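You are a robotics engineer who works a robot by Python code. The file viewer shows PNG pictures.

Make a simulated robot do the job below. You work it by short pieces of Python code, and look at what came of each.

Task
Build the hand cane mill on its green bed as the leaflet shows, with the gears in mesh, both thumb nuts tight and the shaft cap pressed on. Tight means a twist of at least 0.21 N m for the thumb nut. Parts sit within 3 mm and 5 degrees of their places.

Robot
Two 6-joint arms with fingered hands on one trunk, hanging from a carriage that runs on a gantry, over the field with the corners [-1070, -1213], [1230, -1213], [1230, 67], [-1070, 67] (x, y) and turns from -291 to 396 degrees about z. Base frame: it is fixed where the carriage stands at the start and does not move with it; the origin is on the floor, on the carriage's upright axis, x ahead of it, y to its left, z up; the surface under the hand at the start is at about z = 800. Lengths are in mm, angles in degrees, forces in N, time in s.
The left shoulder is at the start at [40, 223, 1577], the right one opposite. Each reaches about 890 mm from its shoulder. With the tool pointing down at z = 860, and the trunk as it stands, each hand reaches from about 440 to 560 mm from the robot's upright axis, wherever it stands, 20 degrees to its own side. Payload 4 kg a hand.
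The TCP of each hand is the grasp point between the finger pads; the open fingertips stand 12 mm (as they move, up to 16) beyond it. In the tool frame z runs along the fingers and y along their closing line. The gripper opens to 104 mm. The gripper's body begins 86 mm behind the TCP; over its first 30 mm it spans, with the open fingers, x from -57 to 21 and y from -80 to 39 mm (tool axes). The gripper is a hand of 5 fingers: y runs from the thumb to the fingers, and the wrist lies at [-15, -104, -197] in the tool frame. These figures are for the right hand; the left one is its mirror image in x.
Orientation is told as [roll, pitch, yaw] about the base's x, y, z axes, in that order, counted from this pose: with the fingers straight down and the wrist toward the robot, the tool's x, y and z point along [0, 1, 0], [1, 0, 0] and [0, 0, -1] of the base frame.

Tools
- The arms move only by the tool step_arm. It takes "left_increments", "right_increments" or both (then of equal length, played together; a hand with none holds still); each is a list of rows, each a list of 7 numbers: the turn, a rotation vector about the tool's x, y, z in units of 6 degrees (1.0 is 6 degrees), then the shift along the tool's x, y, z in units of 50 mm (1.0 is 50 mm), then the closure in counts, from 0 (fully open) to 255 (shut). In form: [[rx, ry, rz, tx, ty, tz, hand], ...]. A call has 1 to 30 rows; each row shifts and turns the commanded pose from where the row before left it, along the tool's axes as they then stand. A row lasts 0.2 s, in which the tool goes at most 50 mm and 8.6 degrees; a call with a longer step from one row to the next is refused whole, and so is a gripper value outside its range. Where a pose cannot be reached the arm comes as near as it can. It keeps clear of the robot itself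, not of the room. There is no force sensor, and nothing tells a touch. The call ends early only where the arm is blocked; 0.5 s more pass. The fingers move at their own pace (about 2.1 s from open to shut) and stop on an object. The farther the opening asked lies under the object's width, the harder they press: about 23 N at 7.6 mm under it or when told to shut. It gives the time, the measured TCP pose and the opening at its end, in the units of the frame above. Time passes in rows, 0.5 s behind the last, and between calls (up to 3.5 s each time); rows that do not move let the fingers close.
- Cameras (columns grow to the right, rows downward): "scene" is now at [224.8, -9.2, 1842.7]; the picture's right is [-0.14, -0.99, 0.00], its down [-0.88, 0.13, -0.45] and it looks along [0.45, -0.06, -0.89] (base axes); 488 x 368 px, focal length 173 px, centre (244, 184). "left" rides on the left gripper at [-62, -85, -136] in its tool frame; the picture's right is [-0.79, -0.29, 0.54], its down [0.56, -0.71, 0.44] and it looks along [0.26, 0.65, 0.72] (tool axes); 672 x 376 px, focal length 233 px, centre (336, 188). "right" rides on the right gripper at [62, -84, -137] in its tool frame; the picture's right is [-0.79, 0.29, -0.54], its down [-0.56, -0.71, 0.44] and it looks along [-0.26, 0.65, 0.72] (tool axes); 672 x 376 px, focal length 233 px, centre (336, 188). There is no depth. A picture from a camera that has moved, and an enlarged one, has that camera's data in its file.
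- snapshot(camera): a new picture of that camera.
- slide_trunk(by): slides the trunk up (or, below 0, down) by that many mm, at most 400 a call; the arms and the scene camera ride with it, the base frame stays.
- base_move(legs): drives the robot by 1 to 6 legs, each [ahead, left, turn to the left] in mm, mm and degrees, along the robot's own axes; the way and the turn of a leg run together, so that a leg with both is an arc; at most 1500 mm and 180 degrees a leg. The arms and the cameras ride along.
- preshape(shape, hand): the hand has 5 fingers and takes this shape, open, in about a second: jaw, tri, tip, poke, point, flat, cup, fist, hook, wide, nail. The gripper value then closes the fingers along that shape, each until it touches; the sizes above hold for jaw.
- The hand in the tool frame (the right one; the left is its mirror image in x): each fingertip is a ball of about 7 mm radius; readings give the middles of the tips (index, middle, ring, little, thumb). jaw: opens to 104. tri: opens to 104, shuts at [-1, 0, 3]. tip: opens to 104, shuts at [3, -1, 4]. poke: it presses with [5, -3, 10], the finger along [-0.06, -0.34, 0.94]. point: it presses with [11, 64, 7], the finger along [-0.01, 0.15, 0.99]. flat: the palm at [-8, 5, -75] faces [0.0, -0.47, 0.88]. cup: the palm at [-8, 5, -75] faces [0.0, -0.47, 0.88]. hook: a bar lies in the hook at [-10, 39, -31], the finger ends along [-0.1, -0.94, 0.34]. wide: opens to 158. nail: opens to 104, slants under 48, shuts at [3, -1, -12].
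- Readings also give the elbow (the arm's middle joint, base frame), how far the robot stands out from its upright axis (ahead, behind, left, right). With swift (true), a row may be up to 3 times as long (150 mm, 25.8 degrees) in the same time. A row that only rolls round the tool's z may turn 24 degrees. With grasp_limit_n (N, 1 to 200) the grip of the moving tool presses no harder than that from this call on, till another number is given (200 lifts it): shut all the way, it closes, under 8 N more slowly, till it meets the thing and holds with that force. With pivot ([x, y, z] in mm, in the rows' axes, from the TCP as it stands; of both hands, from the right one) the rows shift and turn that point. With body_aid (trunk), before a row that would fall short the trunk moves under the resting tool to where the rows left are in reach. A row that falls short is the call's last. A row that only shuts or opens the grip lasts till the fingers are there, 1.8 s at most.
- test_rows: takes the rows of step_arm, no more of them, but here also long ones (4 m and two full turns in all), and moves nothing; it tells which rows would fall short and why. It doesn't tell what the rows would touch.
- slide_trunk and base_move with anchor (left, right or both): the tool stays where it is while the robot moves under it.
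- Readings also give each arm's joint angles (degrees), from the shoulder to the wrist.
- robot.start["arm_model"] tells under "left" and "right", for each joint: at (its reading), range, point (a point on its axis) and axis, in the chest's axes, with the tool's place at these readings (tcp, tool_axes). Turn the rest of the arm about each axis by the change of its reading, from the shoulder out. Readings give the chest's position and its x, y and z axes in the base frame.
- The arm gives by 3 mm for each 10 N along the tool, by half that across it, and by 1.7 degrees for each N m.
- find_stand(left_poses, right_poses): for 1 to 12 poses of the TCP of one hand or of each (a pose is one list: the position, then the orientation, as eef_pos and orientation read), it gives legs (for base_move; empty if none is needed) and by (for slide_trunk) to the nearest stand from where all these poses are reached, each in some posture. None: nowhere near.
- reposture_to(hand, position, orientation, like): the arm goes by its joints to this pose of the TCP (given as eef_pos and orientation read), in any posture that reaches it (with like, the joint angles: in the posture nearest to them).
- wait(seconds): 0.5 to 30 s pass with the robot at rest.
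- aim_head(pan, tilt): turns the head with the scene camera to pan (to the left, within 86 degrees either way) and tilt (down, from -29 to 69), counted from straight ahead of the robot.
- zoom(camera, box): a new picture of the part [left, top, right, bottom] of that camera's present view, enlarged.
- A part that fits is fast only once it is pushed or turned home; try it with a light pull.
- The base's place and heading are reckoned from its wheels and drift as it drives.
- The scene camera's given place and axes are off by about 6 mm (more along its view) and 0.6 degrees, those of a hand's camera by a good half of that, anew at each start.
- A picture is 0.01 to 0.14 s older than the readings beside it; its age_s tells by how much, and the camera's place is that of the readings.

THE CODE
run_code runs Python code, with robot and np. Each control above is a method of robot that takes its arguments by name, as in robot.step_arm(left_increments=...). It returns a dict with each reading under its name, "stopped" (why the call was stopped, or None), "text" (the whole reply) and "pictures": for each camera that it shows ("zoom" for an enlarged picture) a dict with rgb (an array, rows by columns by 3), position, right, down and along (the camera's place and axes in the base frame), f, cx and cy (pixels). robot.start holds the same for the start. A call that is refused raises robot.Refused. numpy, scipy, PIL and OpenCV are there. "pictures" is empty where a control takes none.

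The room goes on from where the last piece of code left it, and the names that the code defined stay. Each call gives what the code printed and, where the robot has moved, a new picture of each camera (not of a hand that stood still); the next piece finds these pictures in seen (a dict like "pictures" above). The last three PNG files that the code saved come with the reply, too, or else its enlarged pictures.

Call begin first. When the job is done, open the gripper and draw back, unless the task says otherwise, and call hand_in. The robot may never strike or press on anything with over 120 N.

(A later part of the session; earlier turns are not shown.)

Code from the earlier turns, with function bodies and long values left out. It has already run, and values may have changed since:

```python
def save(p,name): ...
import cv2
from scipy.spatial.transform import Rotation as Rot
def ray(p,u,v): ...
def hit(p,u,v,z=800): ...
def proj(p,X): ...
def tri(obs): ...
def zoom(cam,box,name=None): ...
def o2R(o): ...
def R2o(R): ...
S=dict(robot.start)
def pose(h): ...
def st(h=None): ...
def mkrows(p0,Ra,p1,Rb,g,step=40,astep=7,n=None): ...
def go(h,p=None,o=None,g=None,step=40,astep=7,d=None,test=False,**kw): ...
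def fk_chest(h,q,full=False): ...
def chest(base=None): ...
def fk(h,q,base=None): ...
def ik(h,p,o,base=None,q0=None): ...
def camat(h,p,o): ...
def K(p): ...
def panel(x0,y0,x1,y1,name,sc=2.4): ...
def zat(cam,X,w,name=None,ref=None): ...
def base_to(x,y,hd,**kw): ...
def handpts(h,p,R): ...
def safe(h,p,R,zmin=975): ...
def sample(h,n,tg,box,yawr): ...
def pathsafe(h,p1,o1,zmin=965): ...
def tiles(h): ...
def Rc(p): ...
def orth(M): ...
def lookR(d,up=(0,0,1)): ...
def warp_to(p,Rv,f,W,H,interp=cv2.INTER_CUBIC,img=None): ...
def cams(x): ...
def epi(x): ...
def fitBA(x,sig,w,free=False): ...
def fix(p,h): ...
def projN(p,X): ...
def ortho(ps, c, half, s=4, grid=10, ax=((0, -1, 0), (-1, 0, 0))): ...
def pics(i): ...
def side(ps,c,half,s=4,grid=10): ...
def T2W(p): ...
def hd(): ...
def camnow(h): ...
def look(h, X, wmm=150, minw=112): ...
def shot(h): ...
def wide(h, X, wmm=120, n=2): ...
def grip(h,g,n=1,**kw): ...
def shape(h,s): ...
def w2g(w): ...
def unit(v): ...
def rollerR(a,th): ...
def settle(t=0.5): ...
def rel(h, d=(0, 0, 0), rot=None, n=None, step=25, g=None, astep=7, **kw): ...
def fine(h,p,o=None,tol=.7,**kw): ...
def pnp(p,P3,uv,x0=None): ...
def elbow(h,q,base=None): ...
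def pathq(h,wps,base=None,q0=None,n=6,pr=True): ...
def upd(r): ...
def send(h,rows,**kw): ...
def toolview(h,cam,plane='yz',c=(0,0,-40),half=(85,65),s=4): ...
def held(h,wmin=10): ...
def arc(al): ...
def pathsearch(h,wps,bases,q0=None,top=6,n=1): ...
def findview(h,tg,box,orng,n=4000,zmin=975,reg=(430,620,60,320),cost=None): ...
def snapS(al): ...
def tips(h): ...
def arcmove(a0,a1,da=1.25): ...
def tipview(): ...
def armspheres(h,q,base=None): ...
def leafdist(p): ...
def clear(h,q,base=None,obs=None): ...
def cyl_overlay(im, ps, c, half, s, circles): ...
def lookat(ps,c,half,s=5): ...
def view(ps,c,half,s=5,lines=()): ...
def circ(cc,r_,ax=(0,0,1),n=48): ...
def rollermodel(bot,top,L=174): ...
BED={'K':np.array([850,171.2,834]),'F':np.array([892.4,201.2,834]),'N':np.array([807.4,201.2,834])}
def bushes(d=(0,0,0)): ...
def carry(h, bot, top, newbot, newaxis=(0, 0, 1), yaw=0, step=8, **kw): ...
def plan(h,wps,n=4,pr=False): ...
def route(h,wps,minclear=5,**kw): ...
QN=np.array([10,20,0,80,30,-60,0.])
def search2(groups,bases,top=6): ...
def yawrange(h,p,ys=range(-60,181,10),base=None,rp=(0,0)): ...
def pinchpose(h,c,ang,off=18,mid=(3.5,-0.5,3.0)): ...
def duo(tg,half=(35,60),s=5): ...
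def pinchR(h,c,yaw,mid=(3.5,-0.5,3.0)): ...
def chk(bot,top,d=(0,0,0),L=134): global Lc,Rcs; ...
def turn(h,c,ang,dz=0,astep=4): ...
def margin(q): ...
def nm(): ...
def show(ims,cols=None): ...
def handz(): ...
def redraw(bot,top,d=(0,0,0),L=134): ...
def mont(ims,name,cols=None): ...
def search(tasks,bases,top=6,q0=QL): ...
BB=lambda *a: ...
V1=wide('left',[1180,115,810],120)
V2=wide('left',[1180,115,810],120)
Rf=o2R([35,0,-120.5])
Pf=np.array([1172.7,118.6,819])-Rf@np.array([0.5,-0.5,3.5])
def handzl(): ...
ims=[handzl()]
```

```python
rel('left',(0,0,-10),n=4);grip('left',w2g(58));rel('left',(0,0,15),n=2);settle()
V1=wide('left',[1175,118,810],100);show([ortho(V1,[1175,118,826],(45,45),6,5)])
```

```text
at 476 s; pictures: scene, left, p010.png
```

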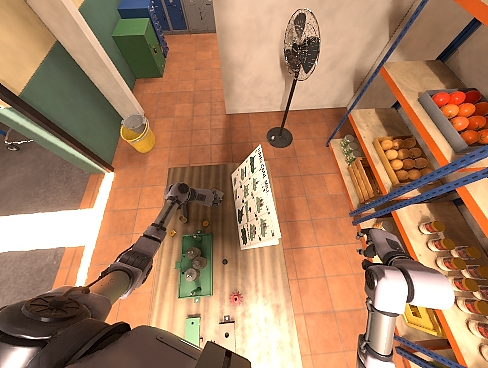

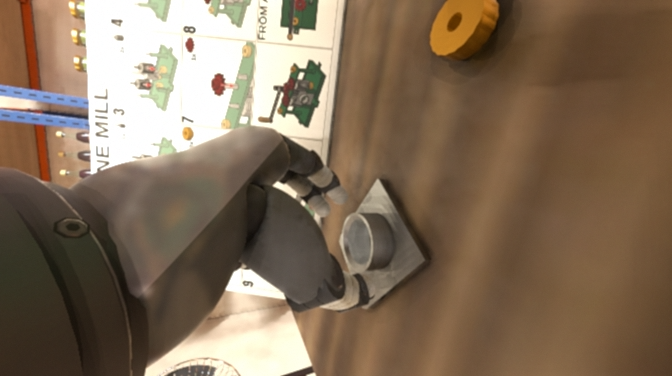

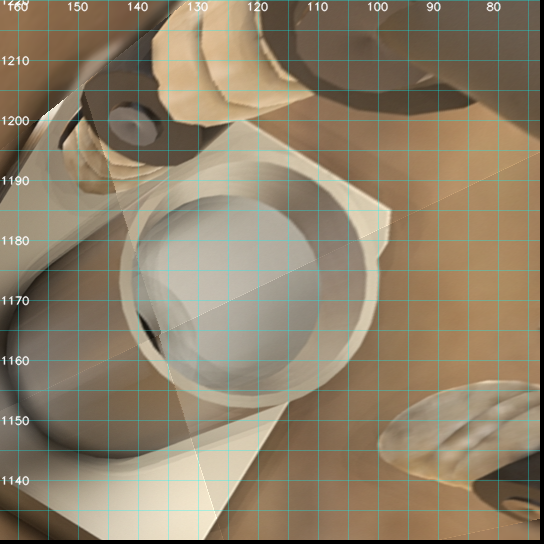

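```python
Rf=o2R([26,0,-120.5]);Pf=np.array([1173,120.5,820])-Rf@np.array([0.5,-0.5,3.5])
go('left',Pf+[0,0,12],Rf,step=20);go('left',Pf,Rf,step=5);settle();st('left');print(Pf)
ims=[handzl()];grip('left',255,2);st('left');tips('left');ims.append(handzl())
rel('left',(0,0,10),n=4);settle(1);st('left');tips('left');ims.append(handzl());show(ims)
```

```text
left [1171.6, 121.4, 823.1] [25.9, -0.2, -120.6] w 58.5 j [9.4, 16.8, 0.0, 71.2, 61.2, -70.7, -121.2]
[1171.04  121.08  822.93]
left [1171.4, 121.7, 822.7] [25.9, -0.2, -120.5] w 35.8 j [9.4, 16.8, 0.0, 71.1, 61.2, -70.7, -121.2]
  tips [-8.1, 23.4, 4.7] [9.8, 23.3, 4.1] [-0.1, -27.6, 3.4] w 35.8
left [1173.1, 121.3, 833.1] [25.9, -0.2, -120.6] w 31.8 j [8.7, 17.3, 0.0, 73.7, 61.2, -71.6, -119.4]
  tips [-8.1, 23.4, 4.7] [9.8, 23.3, 4.1] [0.4, -28.4, 3.4] w 31.8
at 482 s; pictures: scene, left, p011.png
```

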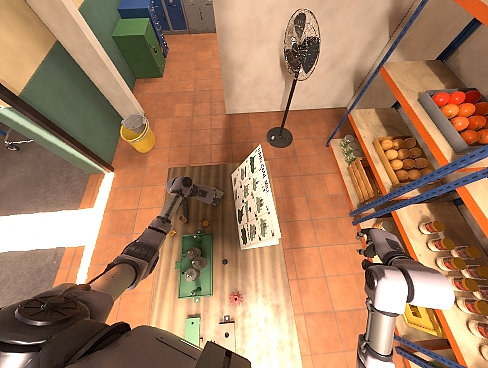

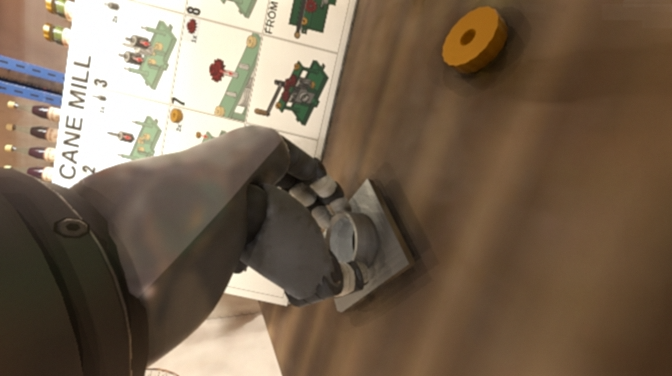

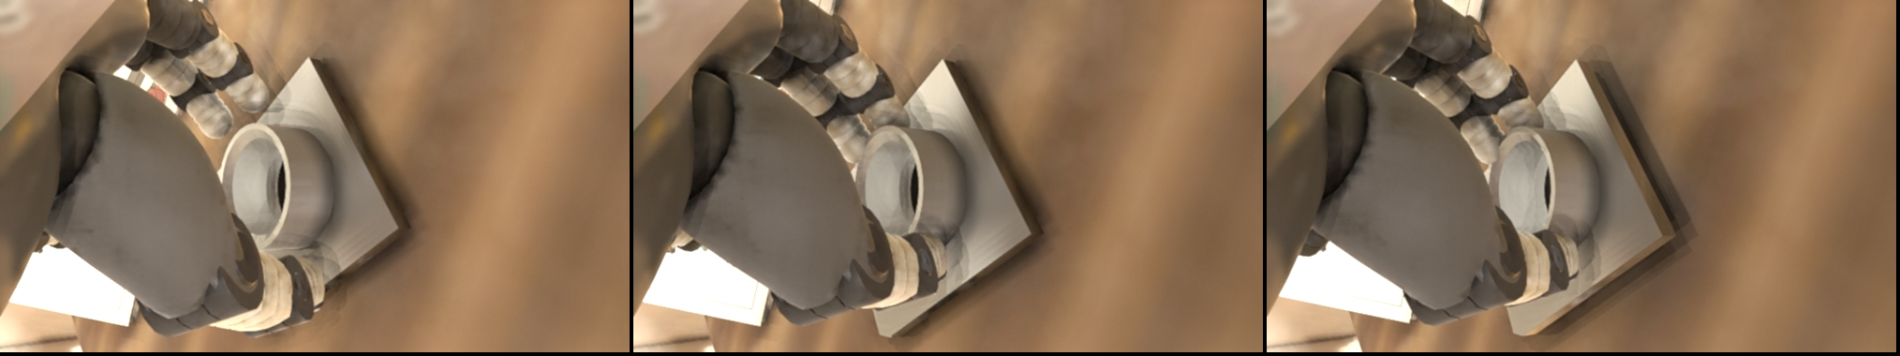

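```python
wps=[([1172,140,880],[26,0,-110]),([1172,160,900],[0,0,-75]),([1172,170,930],[-35,0,-45]),([1172,170,980],[-64,0,-30])]
plan('left',wps)
ims=[]
try:
  for p,o in wps:
    route('left',[(p,o)],step=12,astep=3.5);tips('left');ims.append(handzl());held('left',25)
finally: show(ims,2)
```

```text
err 0.0 margin 29.3 [   7.   18.    0.   78.   61.  -71. -115.] clear (39, 'crank') end [  3.  39.   0.  75. 111. -63. -16.]
  tips [-8.1, 23.4, 4.7] [9.8, 23.3, 4.1] [0.7, -27.6, 2.8] w 31.9
  tips [-8.1, 23.4, 4.7] [9.8, 23.3, 4.1] [-0.8, -27.2, 3.2] w 31.1
  tips [-8.1, 23.4, 4.7] [9.8, 23.3, 4.1] [1.5, -26.9, 2.6] w 31.1
  tips [-8.1, 23.4, 4.7] [9.8, 23.3, 4.1] [-0.4, -27.9, 2.7] w 31.1
at 494 s; pictures: scene, left, p012.png
```

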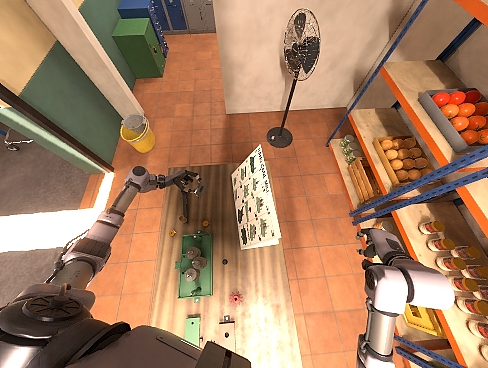

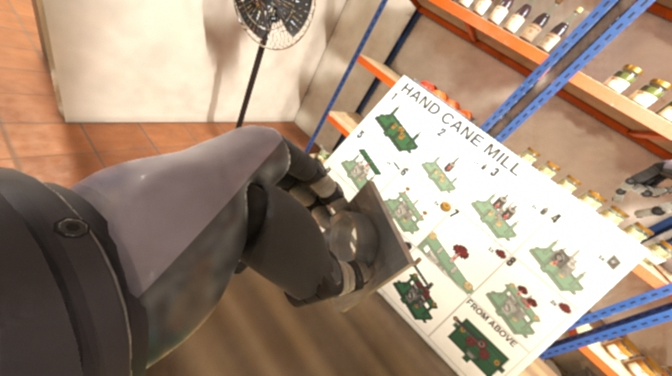

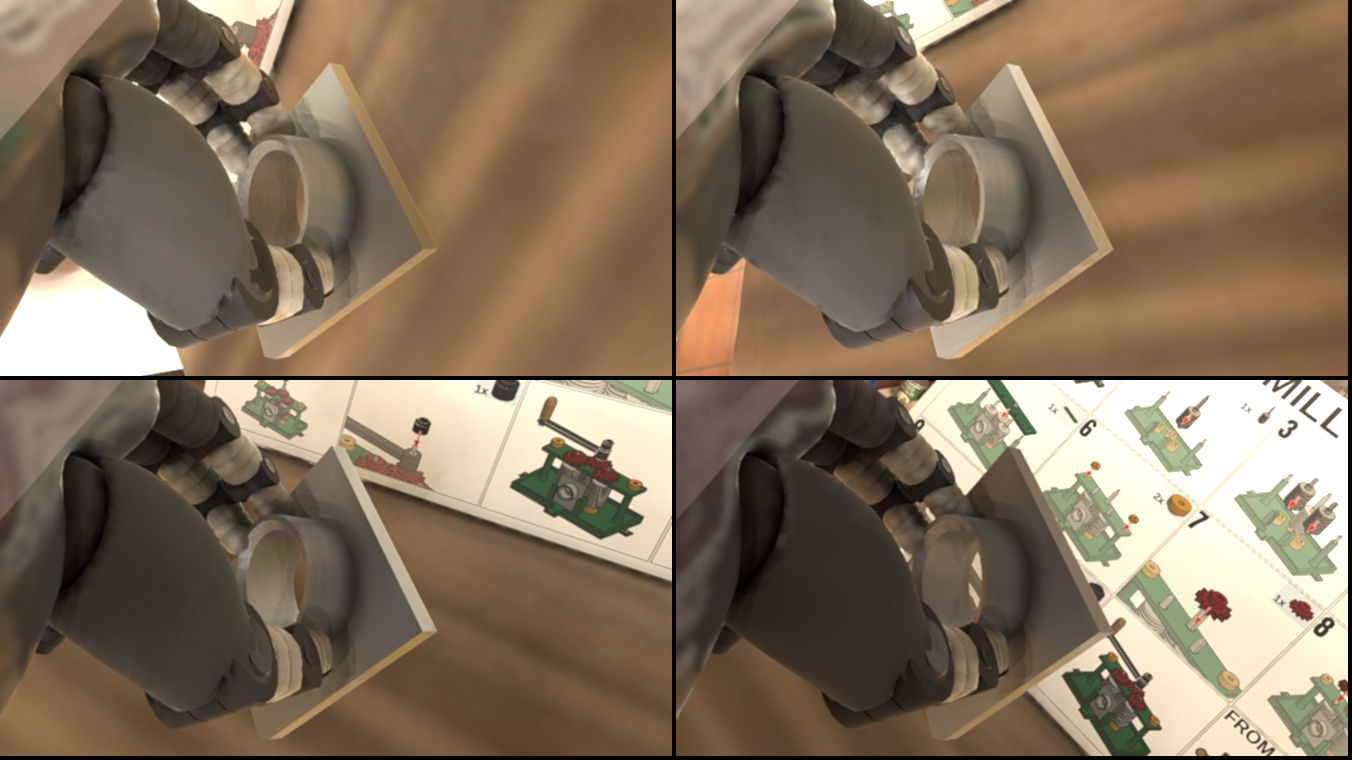

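```python
route('left',[([1172,170,1075],[-64,0,-27])],step=15)
base_to(380,-30,0);held('left',25);upd(robot.aim_head(pan=25,tilt=69));st()
route('left',[([850,290,1075],[-64,0,0]),([850,264,960],[-64,0,0])],step=15);st('left');tips('left')
Z=fix(zoom('left',[280,160,460,330]),'left');show([cv2.resize(Z['rgb'],None,fx=2,fy=2,interpolation=cv2.INTER_CUBIC)]);print(Z['rgb'].shape)
```

```text
left [827.0, 308.9, 1075.7] [-64.0, -0.3, -2.3] w 31.1 j [-6.7, 53.7, 0.0, 96.1, 118.9, -49.1, -2.3]
right [794.0, -358.4, 1095.5] [0.2, -0.3, 0.1] w 24.6 j [-5.5, 24.3, 0.0, 134.0, 17.9, -88.5, 16.7]
base [374.6, -23.7, -0.1] chest [374.2, -27.0, 1446.0] t 500.3
left [847.4, 265.6, 960.7] [-63.8, 0.3, -0.3] w 31.1 j [1.4, 32.9, 0.0, 79.8, 102.8, -55.5, -10.8]
  tips [-8.1, 23.4, 4.7] [9.8, 23.3, 4.1] [-0.2, -27.4, 3.2] w 31.1
(376, 672, 3)
at 504 s; pictures: scene, right, left, p013.png
```

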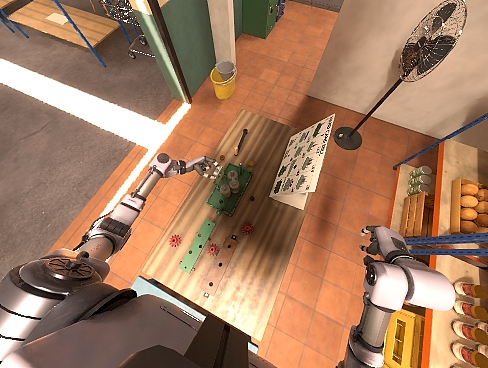

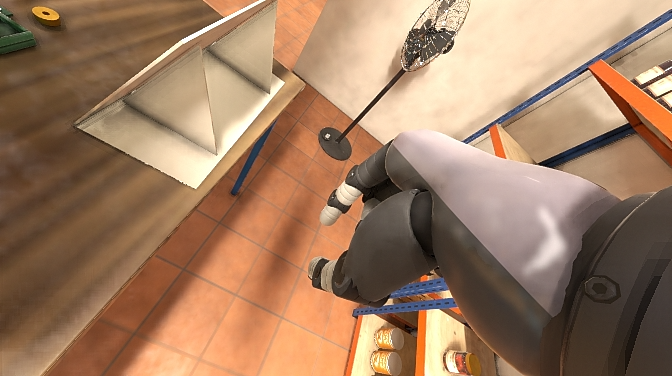

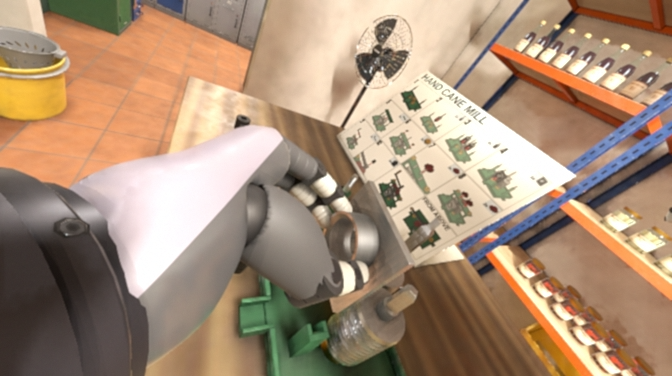

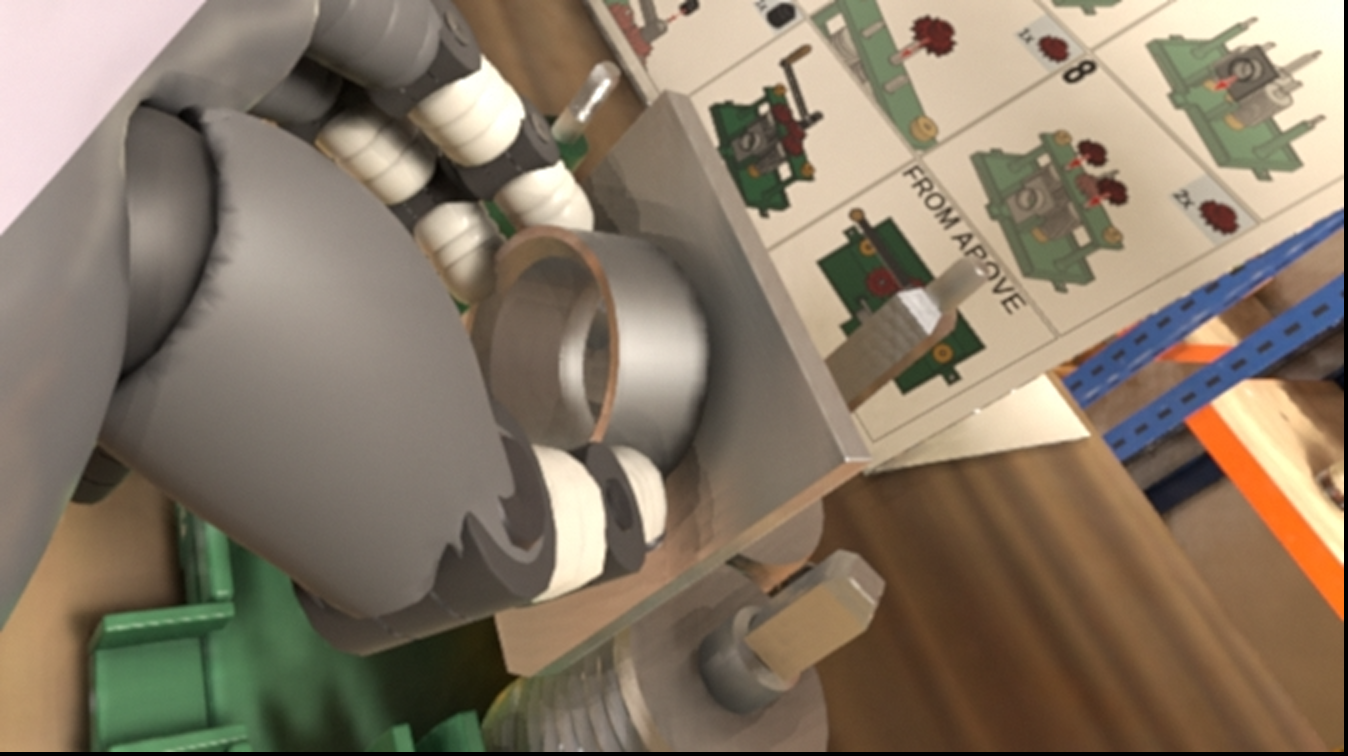

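```python
FP=np.array([[35.5,3,33.3],[35.5,-3,33.3],[-35.5,3,33.3],[-35.5,-3,33.3],[-35.5,3,-50.2],[-31.5,3,-54.7]])
xf,e=pnp(Z,FP,np.array([[665,90],[687,94],[845,461],[869,460],[532,676],[508,672]])/2,[848,248,960,0,0,0]);print(xf,e)
def xform(x,P): return np.asarray(P,float)@Rot.from_rotvec(np.radians(x[3:])).as_matrix().T+x[:3]
def feedmodel(x):
    o=np.array([[35.5,0,33.3],[-35.5,0,33.3],[-35.5,0,-50.2],[-31.5,0,-54.7],[31.5,0,-54.7],[35.5,0,-50.2],[35.5,0,33.3]])
    return [xform(x,o+[0,3,0]),xform(x,o-[0,3,0]),xform(x,circ([0,23,0],21.75,(0,1,0))),xform(x,circ([0,3,0],21.75,(0,1,0)))]
def slotmodel(d=(0,0,0)):
    out=[]
    for s in (-1,1):
        o=np.array([[30,10],[44.3,10],[44.3,-10],[30,-10],[30,-6.2],[39.3,-6.2],[39.3,6.2],[30,6.2],[30,10]])
        out.append(np.c_[850+s*o[:,0],246.3+o[:,1],np.full(len(o),860.5)]+d)
    return out
def shafts(d=(0,0,0)): return [circ(b+[0,0,70.5]+d,r_) for b in BED.values() for r_ in (24,8)]+[circ(np.array([x_,186.6,907.5])+d,9) for x_ in (742,958)]
WL=wide('left',[830,235,890],170,3)
M=feedmodel(xf)+slotmodel()+shafts()
sc=robot.snapshot(camera='scene')['pictures']['scene'];Zs=zat('scene',[850,230,900],82,None,sc)
show([view(WL,[830,235,905],(90,90),5,M),view(Zs,[850,230,900],(90,90),5,M)])
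```

```text
[844.75 243.45 956.37   1.95  -2.04  -1.38] 2.733601906428305
at 504 s; pictures: p014.png
```

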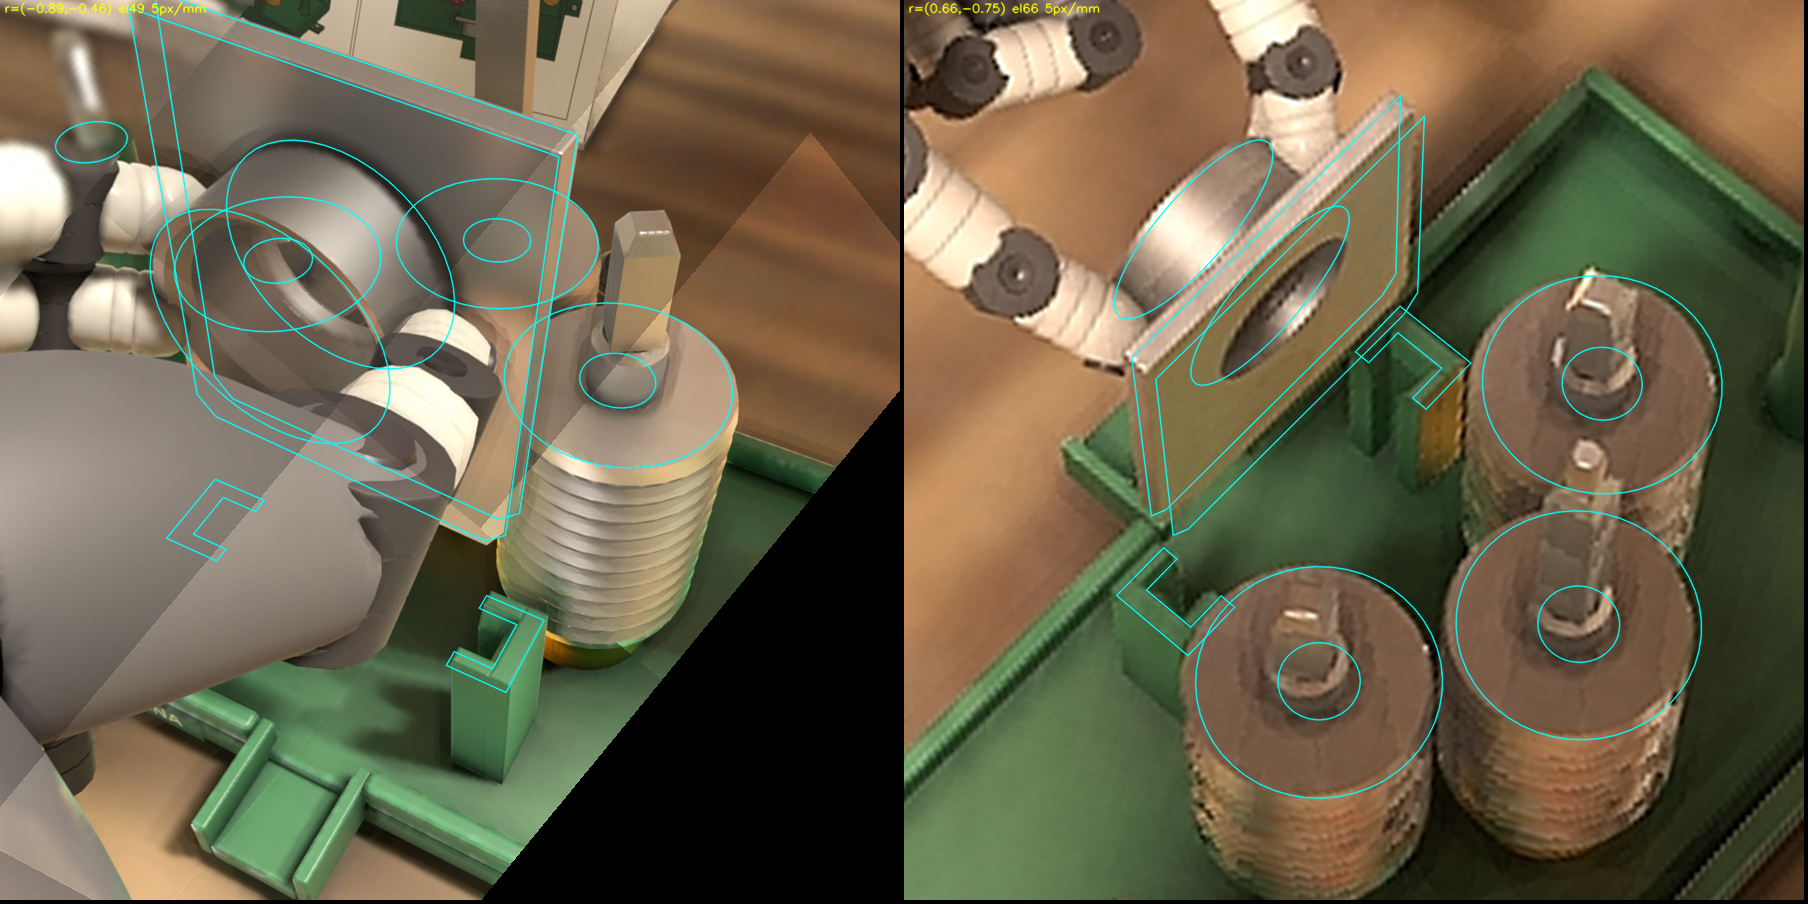

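```python
FP=np.array([[35.5,3,33.3],[35.5,-3,33.3],[-35.5,3,33.3],[-35.5,-3,33.3],[-35.5,3,-48.6],[-32.4,3,-54.7]])
xf,e=pnp(Z,FP,np.array([[665,90],[687,94],[845,461],[869,460],[532,676],[508,672]])/2,[848,248,960,0,0,0]);print(xf,e)
def inhand(h,x):
    p,R=pose(h);return R.T@(x[:3]-p),R.T@Rot.from_rotvec(np.radians(x[3:])).as_matrix()
def objpose(h,ih):
    p,R=pose(h);return np.r_[p+R@ih[0],np.degrees(Rot.from_matrix(R@ih[1]).as_rotvec())]
def handfor(ih,x):
    Ro=Rot.from_rotvec(np.radians(x[3:])).as_matrix();R=Ro@ih[1].T;return np.array(x[:3])-R@ih[0],R
IH=inhand('left',xf)
P,R=handfor(IH,np.array([849.8,245.3,920,0,0,0]));go('left',P,R,step=8,astep=2);settle();st('left')
def feedchk():
    x_=objpose('left',IH);print(x_);M=feedmodel(x_)+slotmodel((-.2,-1,0))
    sc=robot.snapshot(camera='scene')['pictures']['scene'];Zs=zat('scene',[850,230,900],82,None,sc)
    c=np.array([818,245,865.]);WL=wide('left',[830,240,900],150,3)
    show([view(WL,c,(30,35),10,M),view(WL,[835,245,900],(65,80),4.5,M),view(Zs,[850,240,880],(70,70),5,M)])
feedchk()
```

```text
[844.9  243.58 956.29   2.39  -2.18  -1.26] 1.1498551898087612
left [852.7, 267.2, 923.3] [-66.1, 2.3, 1.2] w 31.6 j [6.4, 29.5, 0.0, 66.9, 104.7, -58.7, -17.2]
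[850.66 244.96 919.86   0.09  -0.19   0.3 ]
at 506 s; pictures: scene, left, p015.png
```

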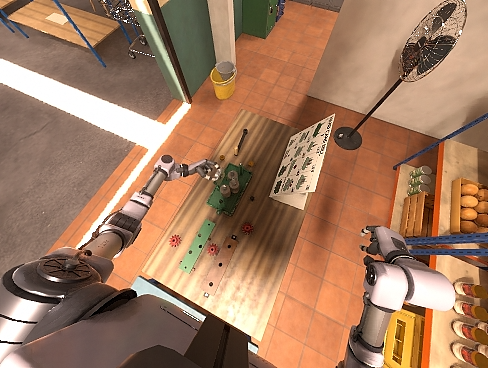

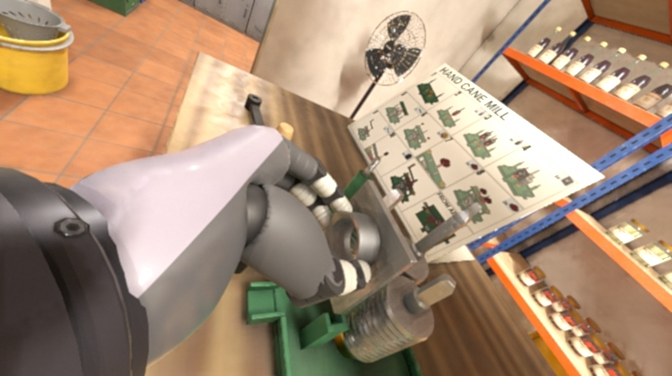

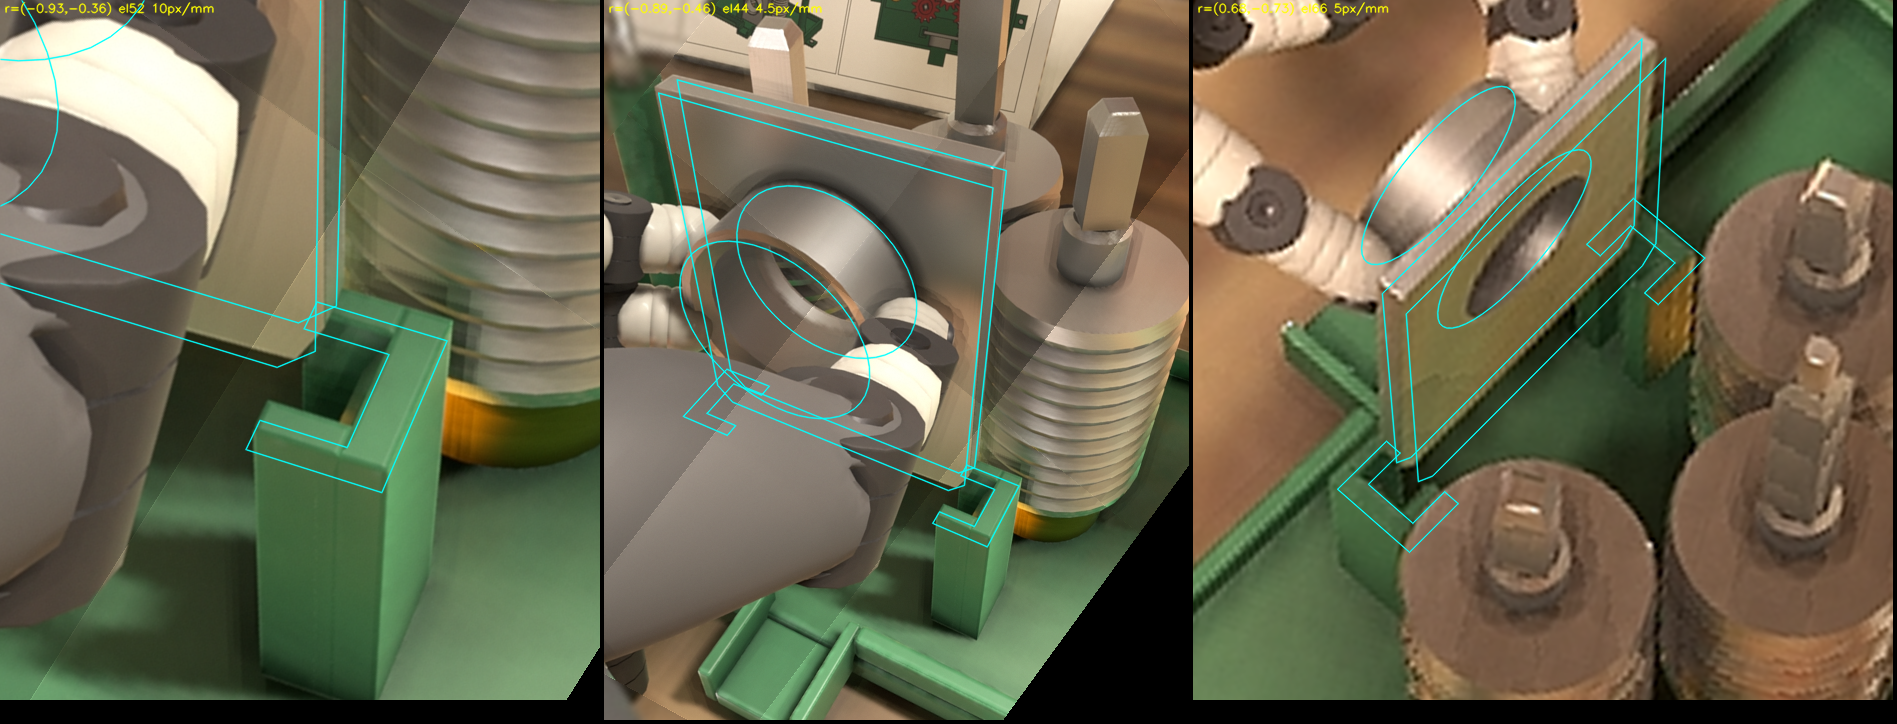

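```python
rel('left',(-0.5,-0.3,-18),step=2);settle();st('left');tips('left');feedchk()
```

```text
left [852.7, 267.8, 906.2] [-66.1, 2.4, 1.1] w 31.5 j [8.8, 28.0, 0.0, 60.7, 105.0, -60.2, -21.6]
  tips [-7.4, 22.7, 3.2] [9.8, 23.3, 4.1] [-0.2, -28.7, 2.1] w 31.5
[850.62 245.56 902.77   0.08  -0.1    0.2 ]
at 508 s; pictures: scene, left, p016.png
```

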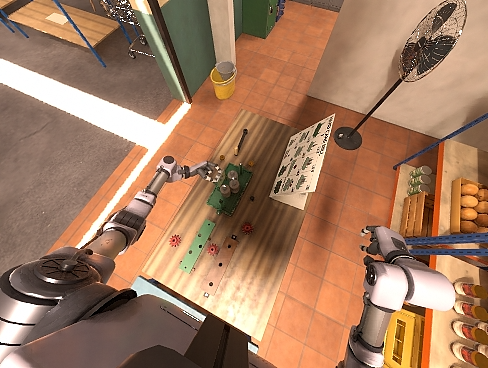

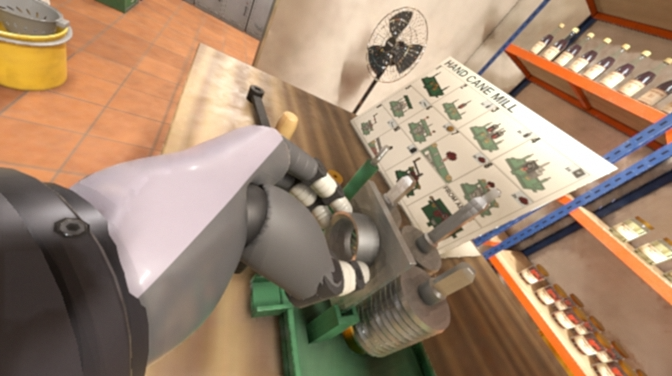

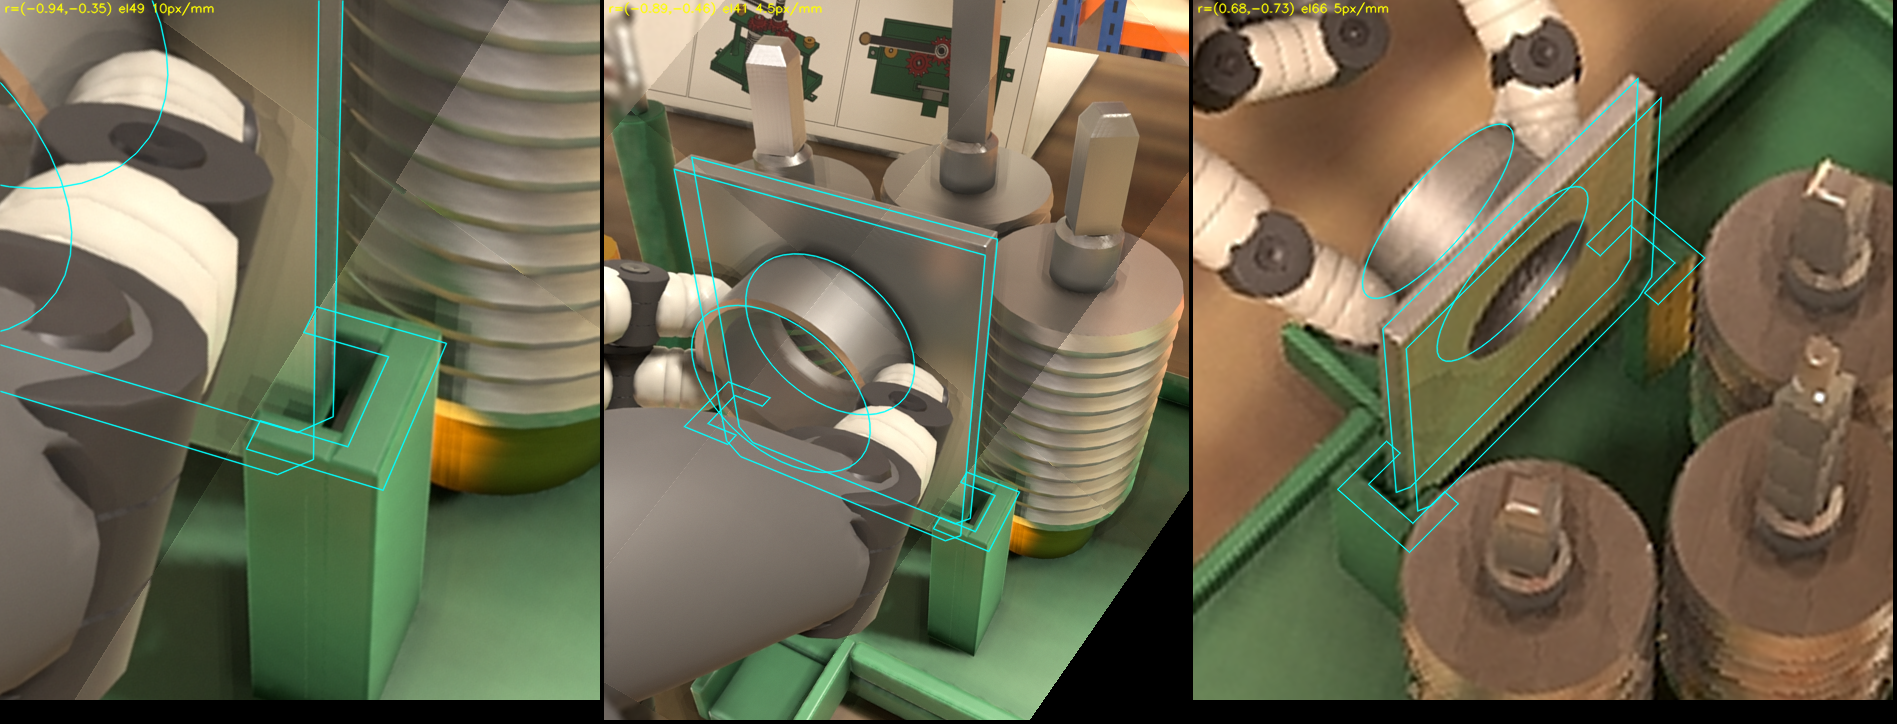

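```python
rel('left',(0,0,-18),step=2.5);st('left');tips('left');rel('left',(0,0,-16),step=2);settle();st('left');tips('left');feedchk()
```

```text
left [852.7, 266.7, 886.6] [-66.2, 2.2, 1.2] w 31.5 j [12.0, 26.7, 0.0, 52.8, 105.8, -62.0, -27.0]
  tips [-7.3, 22.4, 3.5] [9.8, 23.3, 4.1] [0.9, -28.8, 3.2] w 31.5
left [852.4, 265.5, 871.2] [-66.1, 2.3, 1.0] w 31.6 j [16.0, 25.5, 0.0, 44.0, 106.1, -64.0, -32.6]
  tips [-7.3, 22.4, 3.5] [9.8, 23.3, 4.1] [0.9, -28.8, 3.2] w 31.6
[850.29 243.27 867.76   0.09  -0.2    0.1 ]
at 513 s; pictures: scene, left, p017.png
```

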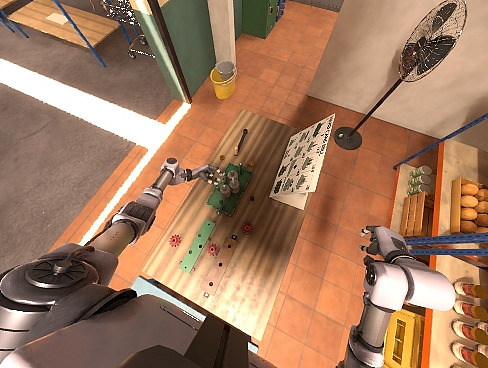

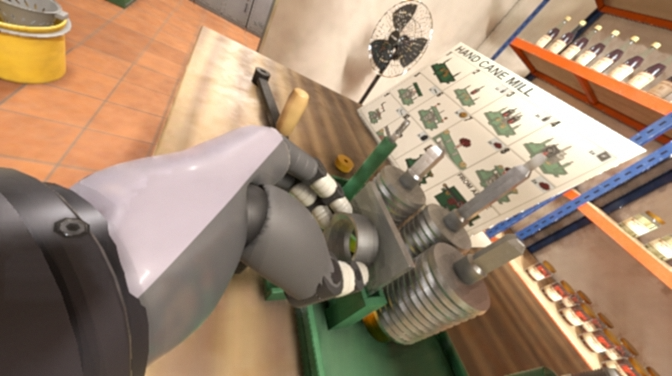

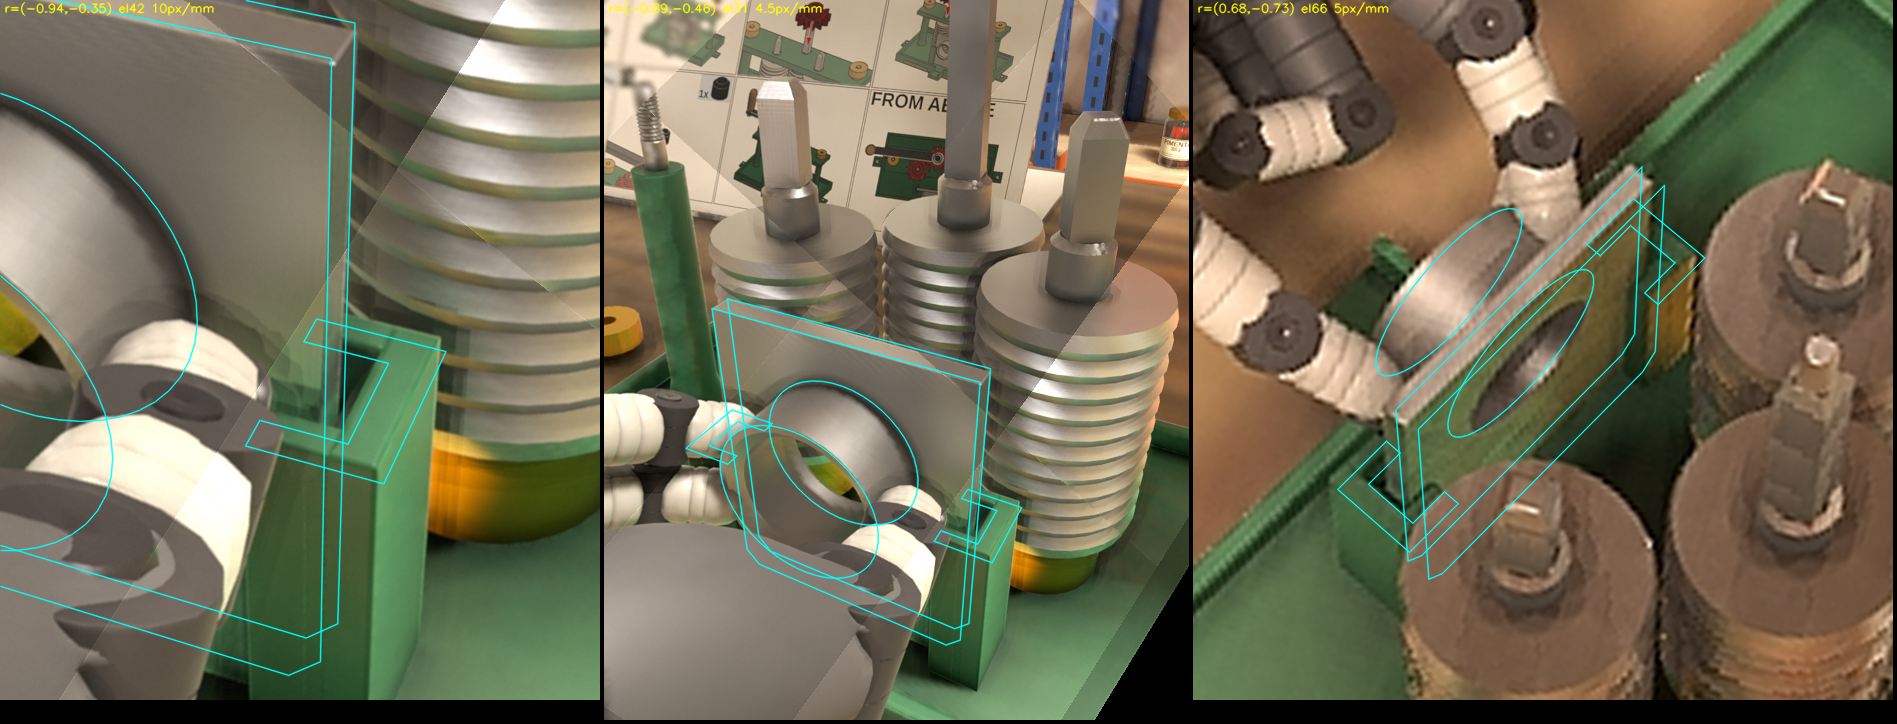

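```python
rel('left',(0,0.5,-1));grip('left',w2g(42));grip('left',w2g(50));rel('left',(0,25,8),step=6);rel('left',(0,35,40),step=20);settle();st('left')
WL=wide('left',[850,245,850],150,3);x_=np.array([850,245,864.7,0,0,0]);M=feedmodel(x_)+slotmodel((-.2,-1,0))
show([view(WL,[850,245,850],(70,65),8,M)])
```

```text
left [852.7, 326.7, 916.2] [-66.1, 2.2, 1.1] w 48.9 j [14.3, 33.0, 0.0, 49.4, 109.9, -67.1, -26.9]
at 518 s; pictures: scene, left, p018.png
```

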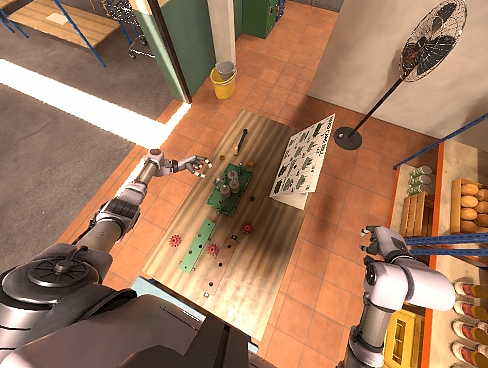

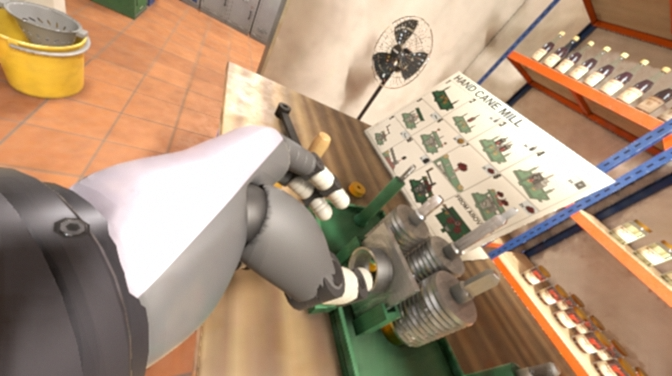

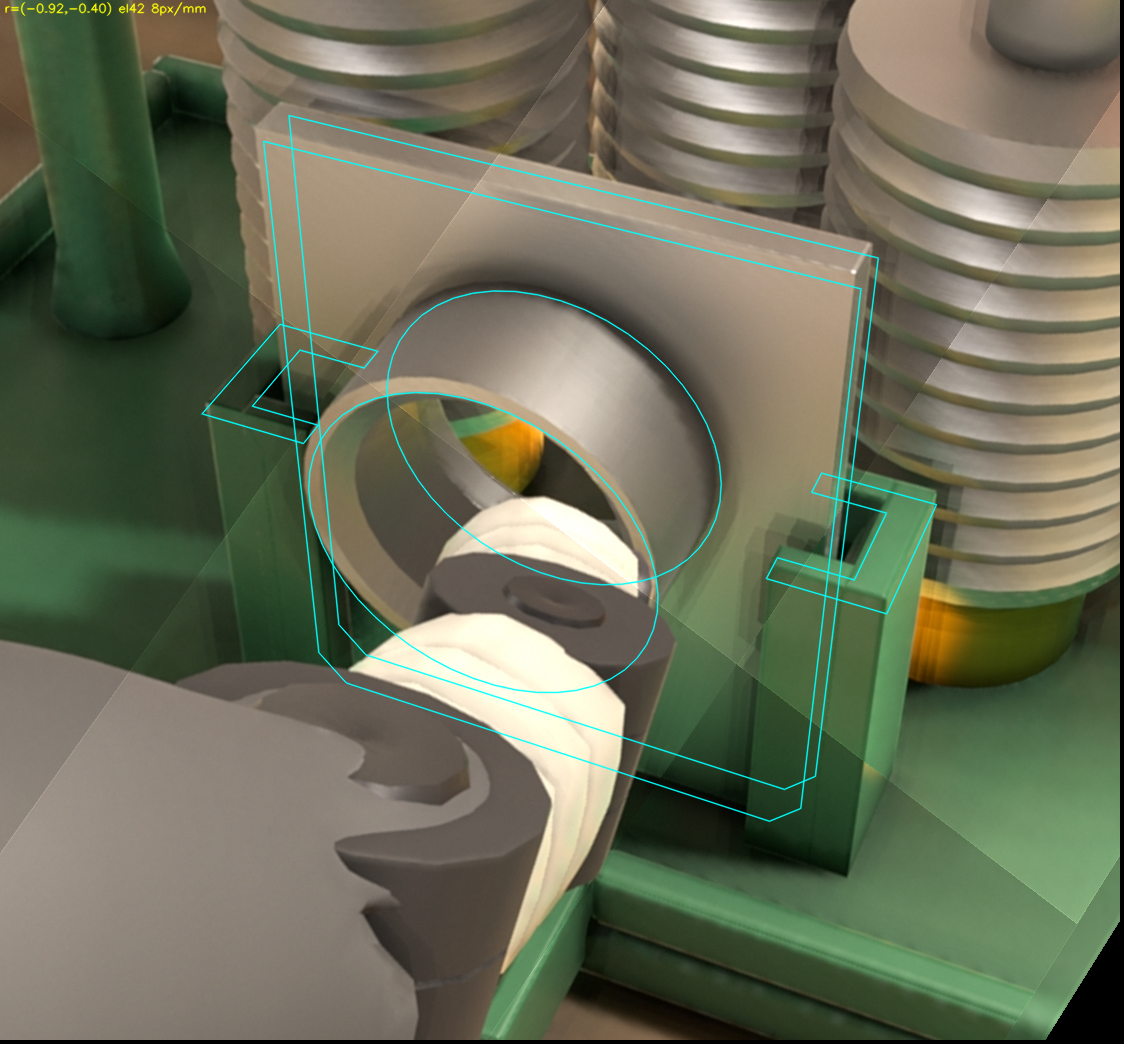

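```python
route('left',[([830,380,1020],[-40,0,-10]),([820,360,1110],[0,0,-20])])
tk=[('right',[519,206,821],[0,0,90]),('right',[850,186,925],[0,0,90]),('right',[560,206,1020],[0,0,90]),('right',[850,186,1030],[0,0,90])]
_=search(tk,BB([100,160,220,280],[-60,0,60],[45,55,65,75],[1400,1460]),q0=QN)
```

```text
10.0 [100, -60, 75, 1460] [[-16, 15, 0, 93, 28, -41, -21], [18, 48, 0, 43, 81, -55, -64], [-26, 46, 0, 125, 33, -54, 11], [1, 63, 0, 70, 88, -53, -42]]
9.3 [160, -60, 65, 1460] [[-10, -2, 0, 92, 18, -49, -34], [18, 36, 0, 61, 62, -58, -51], [-8, 7, 0, 125, 20, -81, -18], [13, 45, 0, 82, 64, -66, -34]]
8.4 [100, 0, 65, 1460] [[-15, 11, 0, 94, 31, -46, -34], [27, 42, 0, 41, 72, -60, -68], [-19, 35, 0, 127, 37, -64, -5], [14, 53, 0, 70, 76, -64, -47]]
7.9 [100, -60, 65, 1400] [[-9, 8, 0, 100, 24, -58, -28], [30, 40, 0, 51, 64, -65, -56], [-3, 26, 0, 127, 35, -83, -6], [27, 48, 0, 70, 66, -74, -41]]
7.9 [100, 60, 45, 1400] [[-8, 0, 0, 102, 27, -68, -49], [48, 25, 0, 34, 51, -71, -72], [3, 9, 0, 127, 33, -98, -29], [43, 29, 0, 61, 53, -86, -56]]
7.4 [100, 0, 55, 1400] [[-8, 3, 0, 101, 25, -63, -39], [38, 32, 0, 46, 57, -70, -63], [0, 16, 0, 128, 34, -91, -18], [35, 38, 0, 67, 59, -81, -48]]
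at 522 s; pictures: scene, left
```

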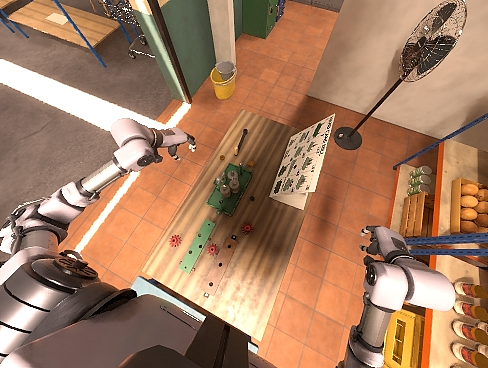

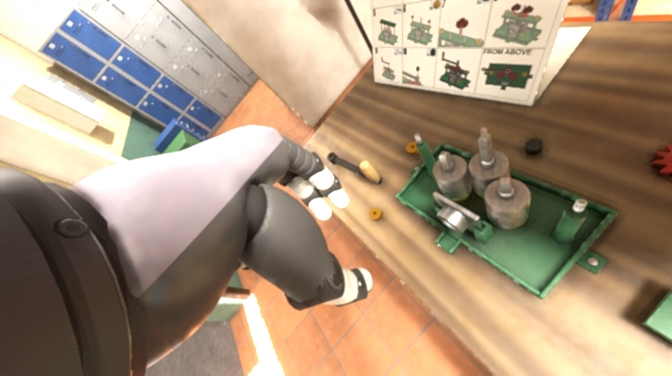

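```python
base_to(130,0,58);upd(robot.aim_head(pan=-40,tilt=65));shape('right','tri');grip('right',w2g(66));st()
route('right',[([540,206,960],[0,0,90]),([520,207,880],[0,0,90])]);st('right')
V3=wide('right',[480,200,823],160);show([ortho(V3,[500,200,823],(80,130),4)])
```

```text
left [34.4, 578.0, 1110.1] [0.0, -0.1, 38.1] w 49.2 j [-9.0, 58.1, 0.0, 125.5, 51.6, -63.6, 11.1]
right [630.6, 176.0, 1094.3] [0.2, -0.3, 58.1] w 67.0 j [-5.5, 24.3, 0.0, 134.0, 17.9, -88.5, 16.7]
base [126.8, -2.4, 58.0] chest [128.8, -5.0, 1445.3] t 530.6
right [518.4, 207.3, 880.6] [-0.1, 0.1, 89.9] w 67.3 j [-12.8, 0.8, 0.0, 107.9, 21.3, -64.0, -35.6]
at 534 s; pictures: scene, right, left, p019.png
```

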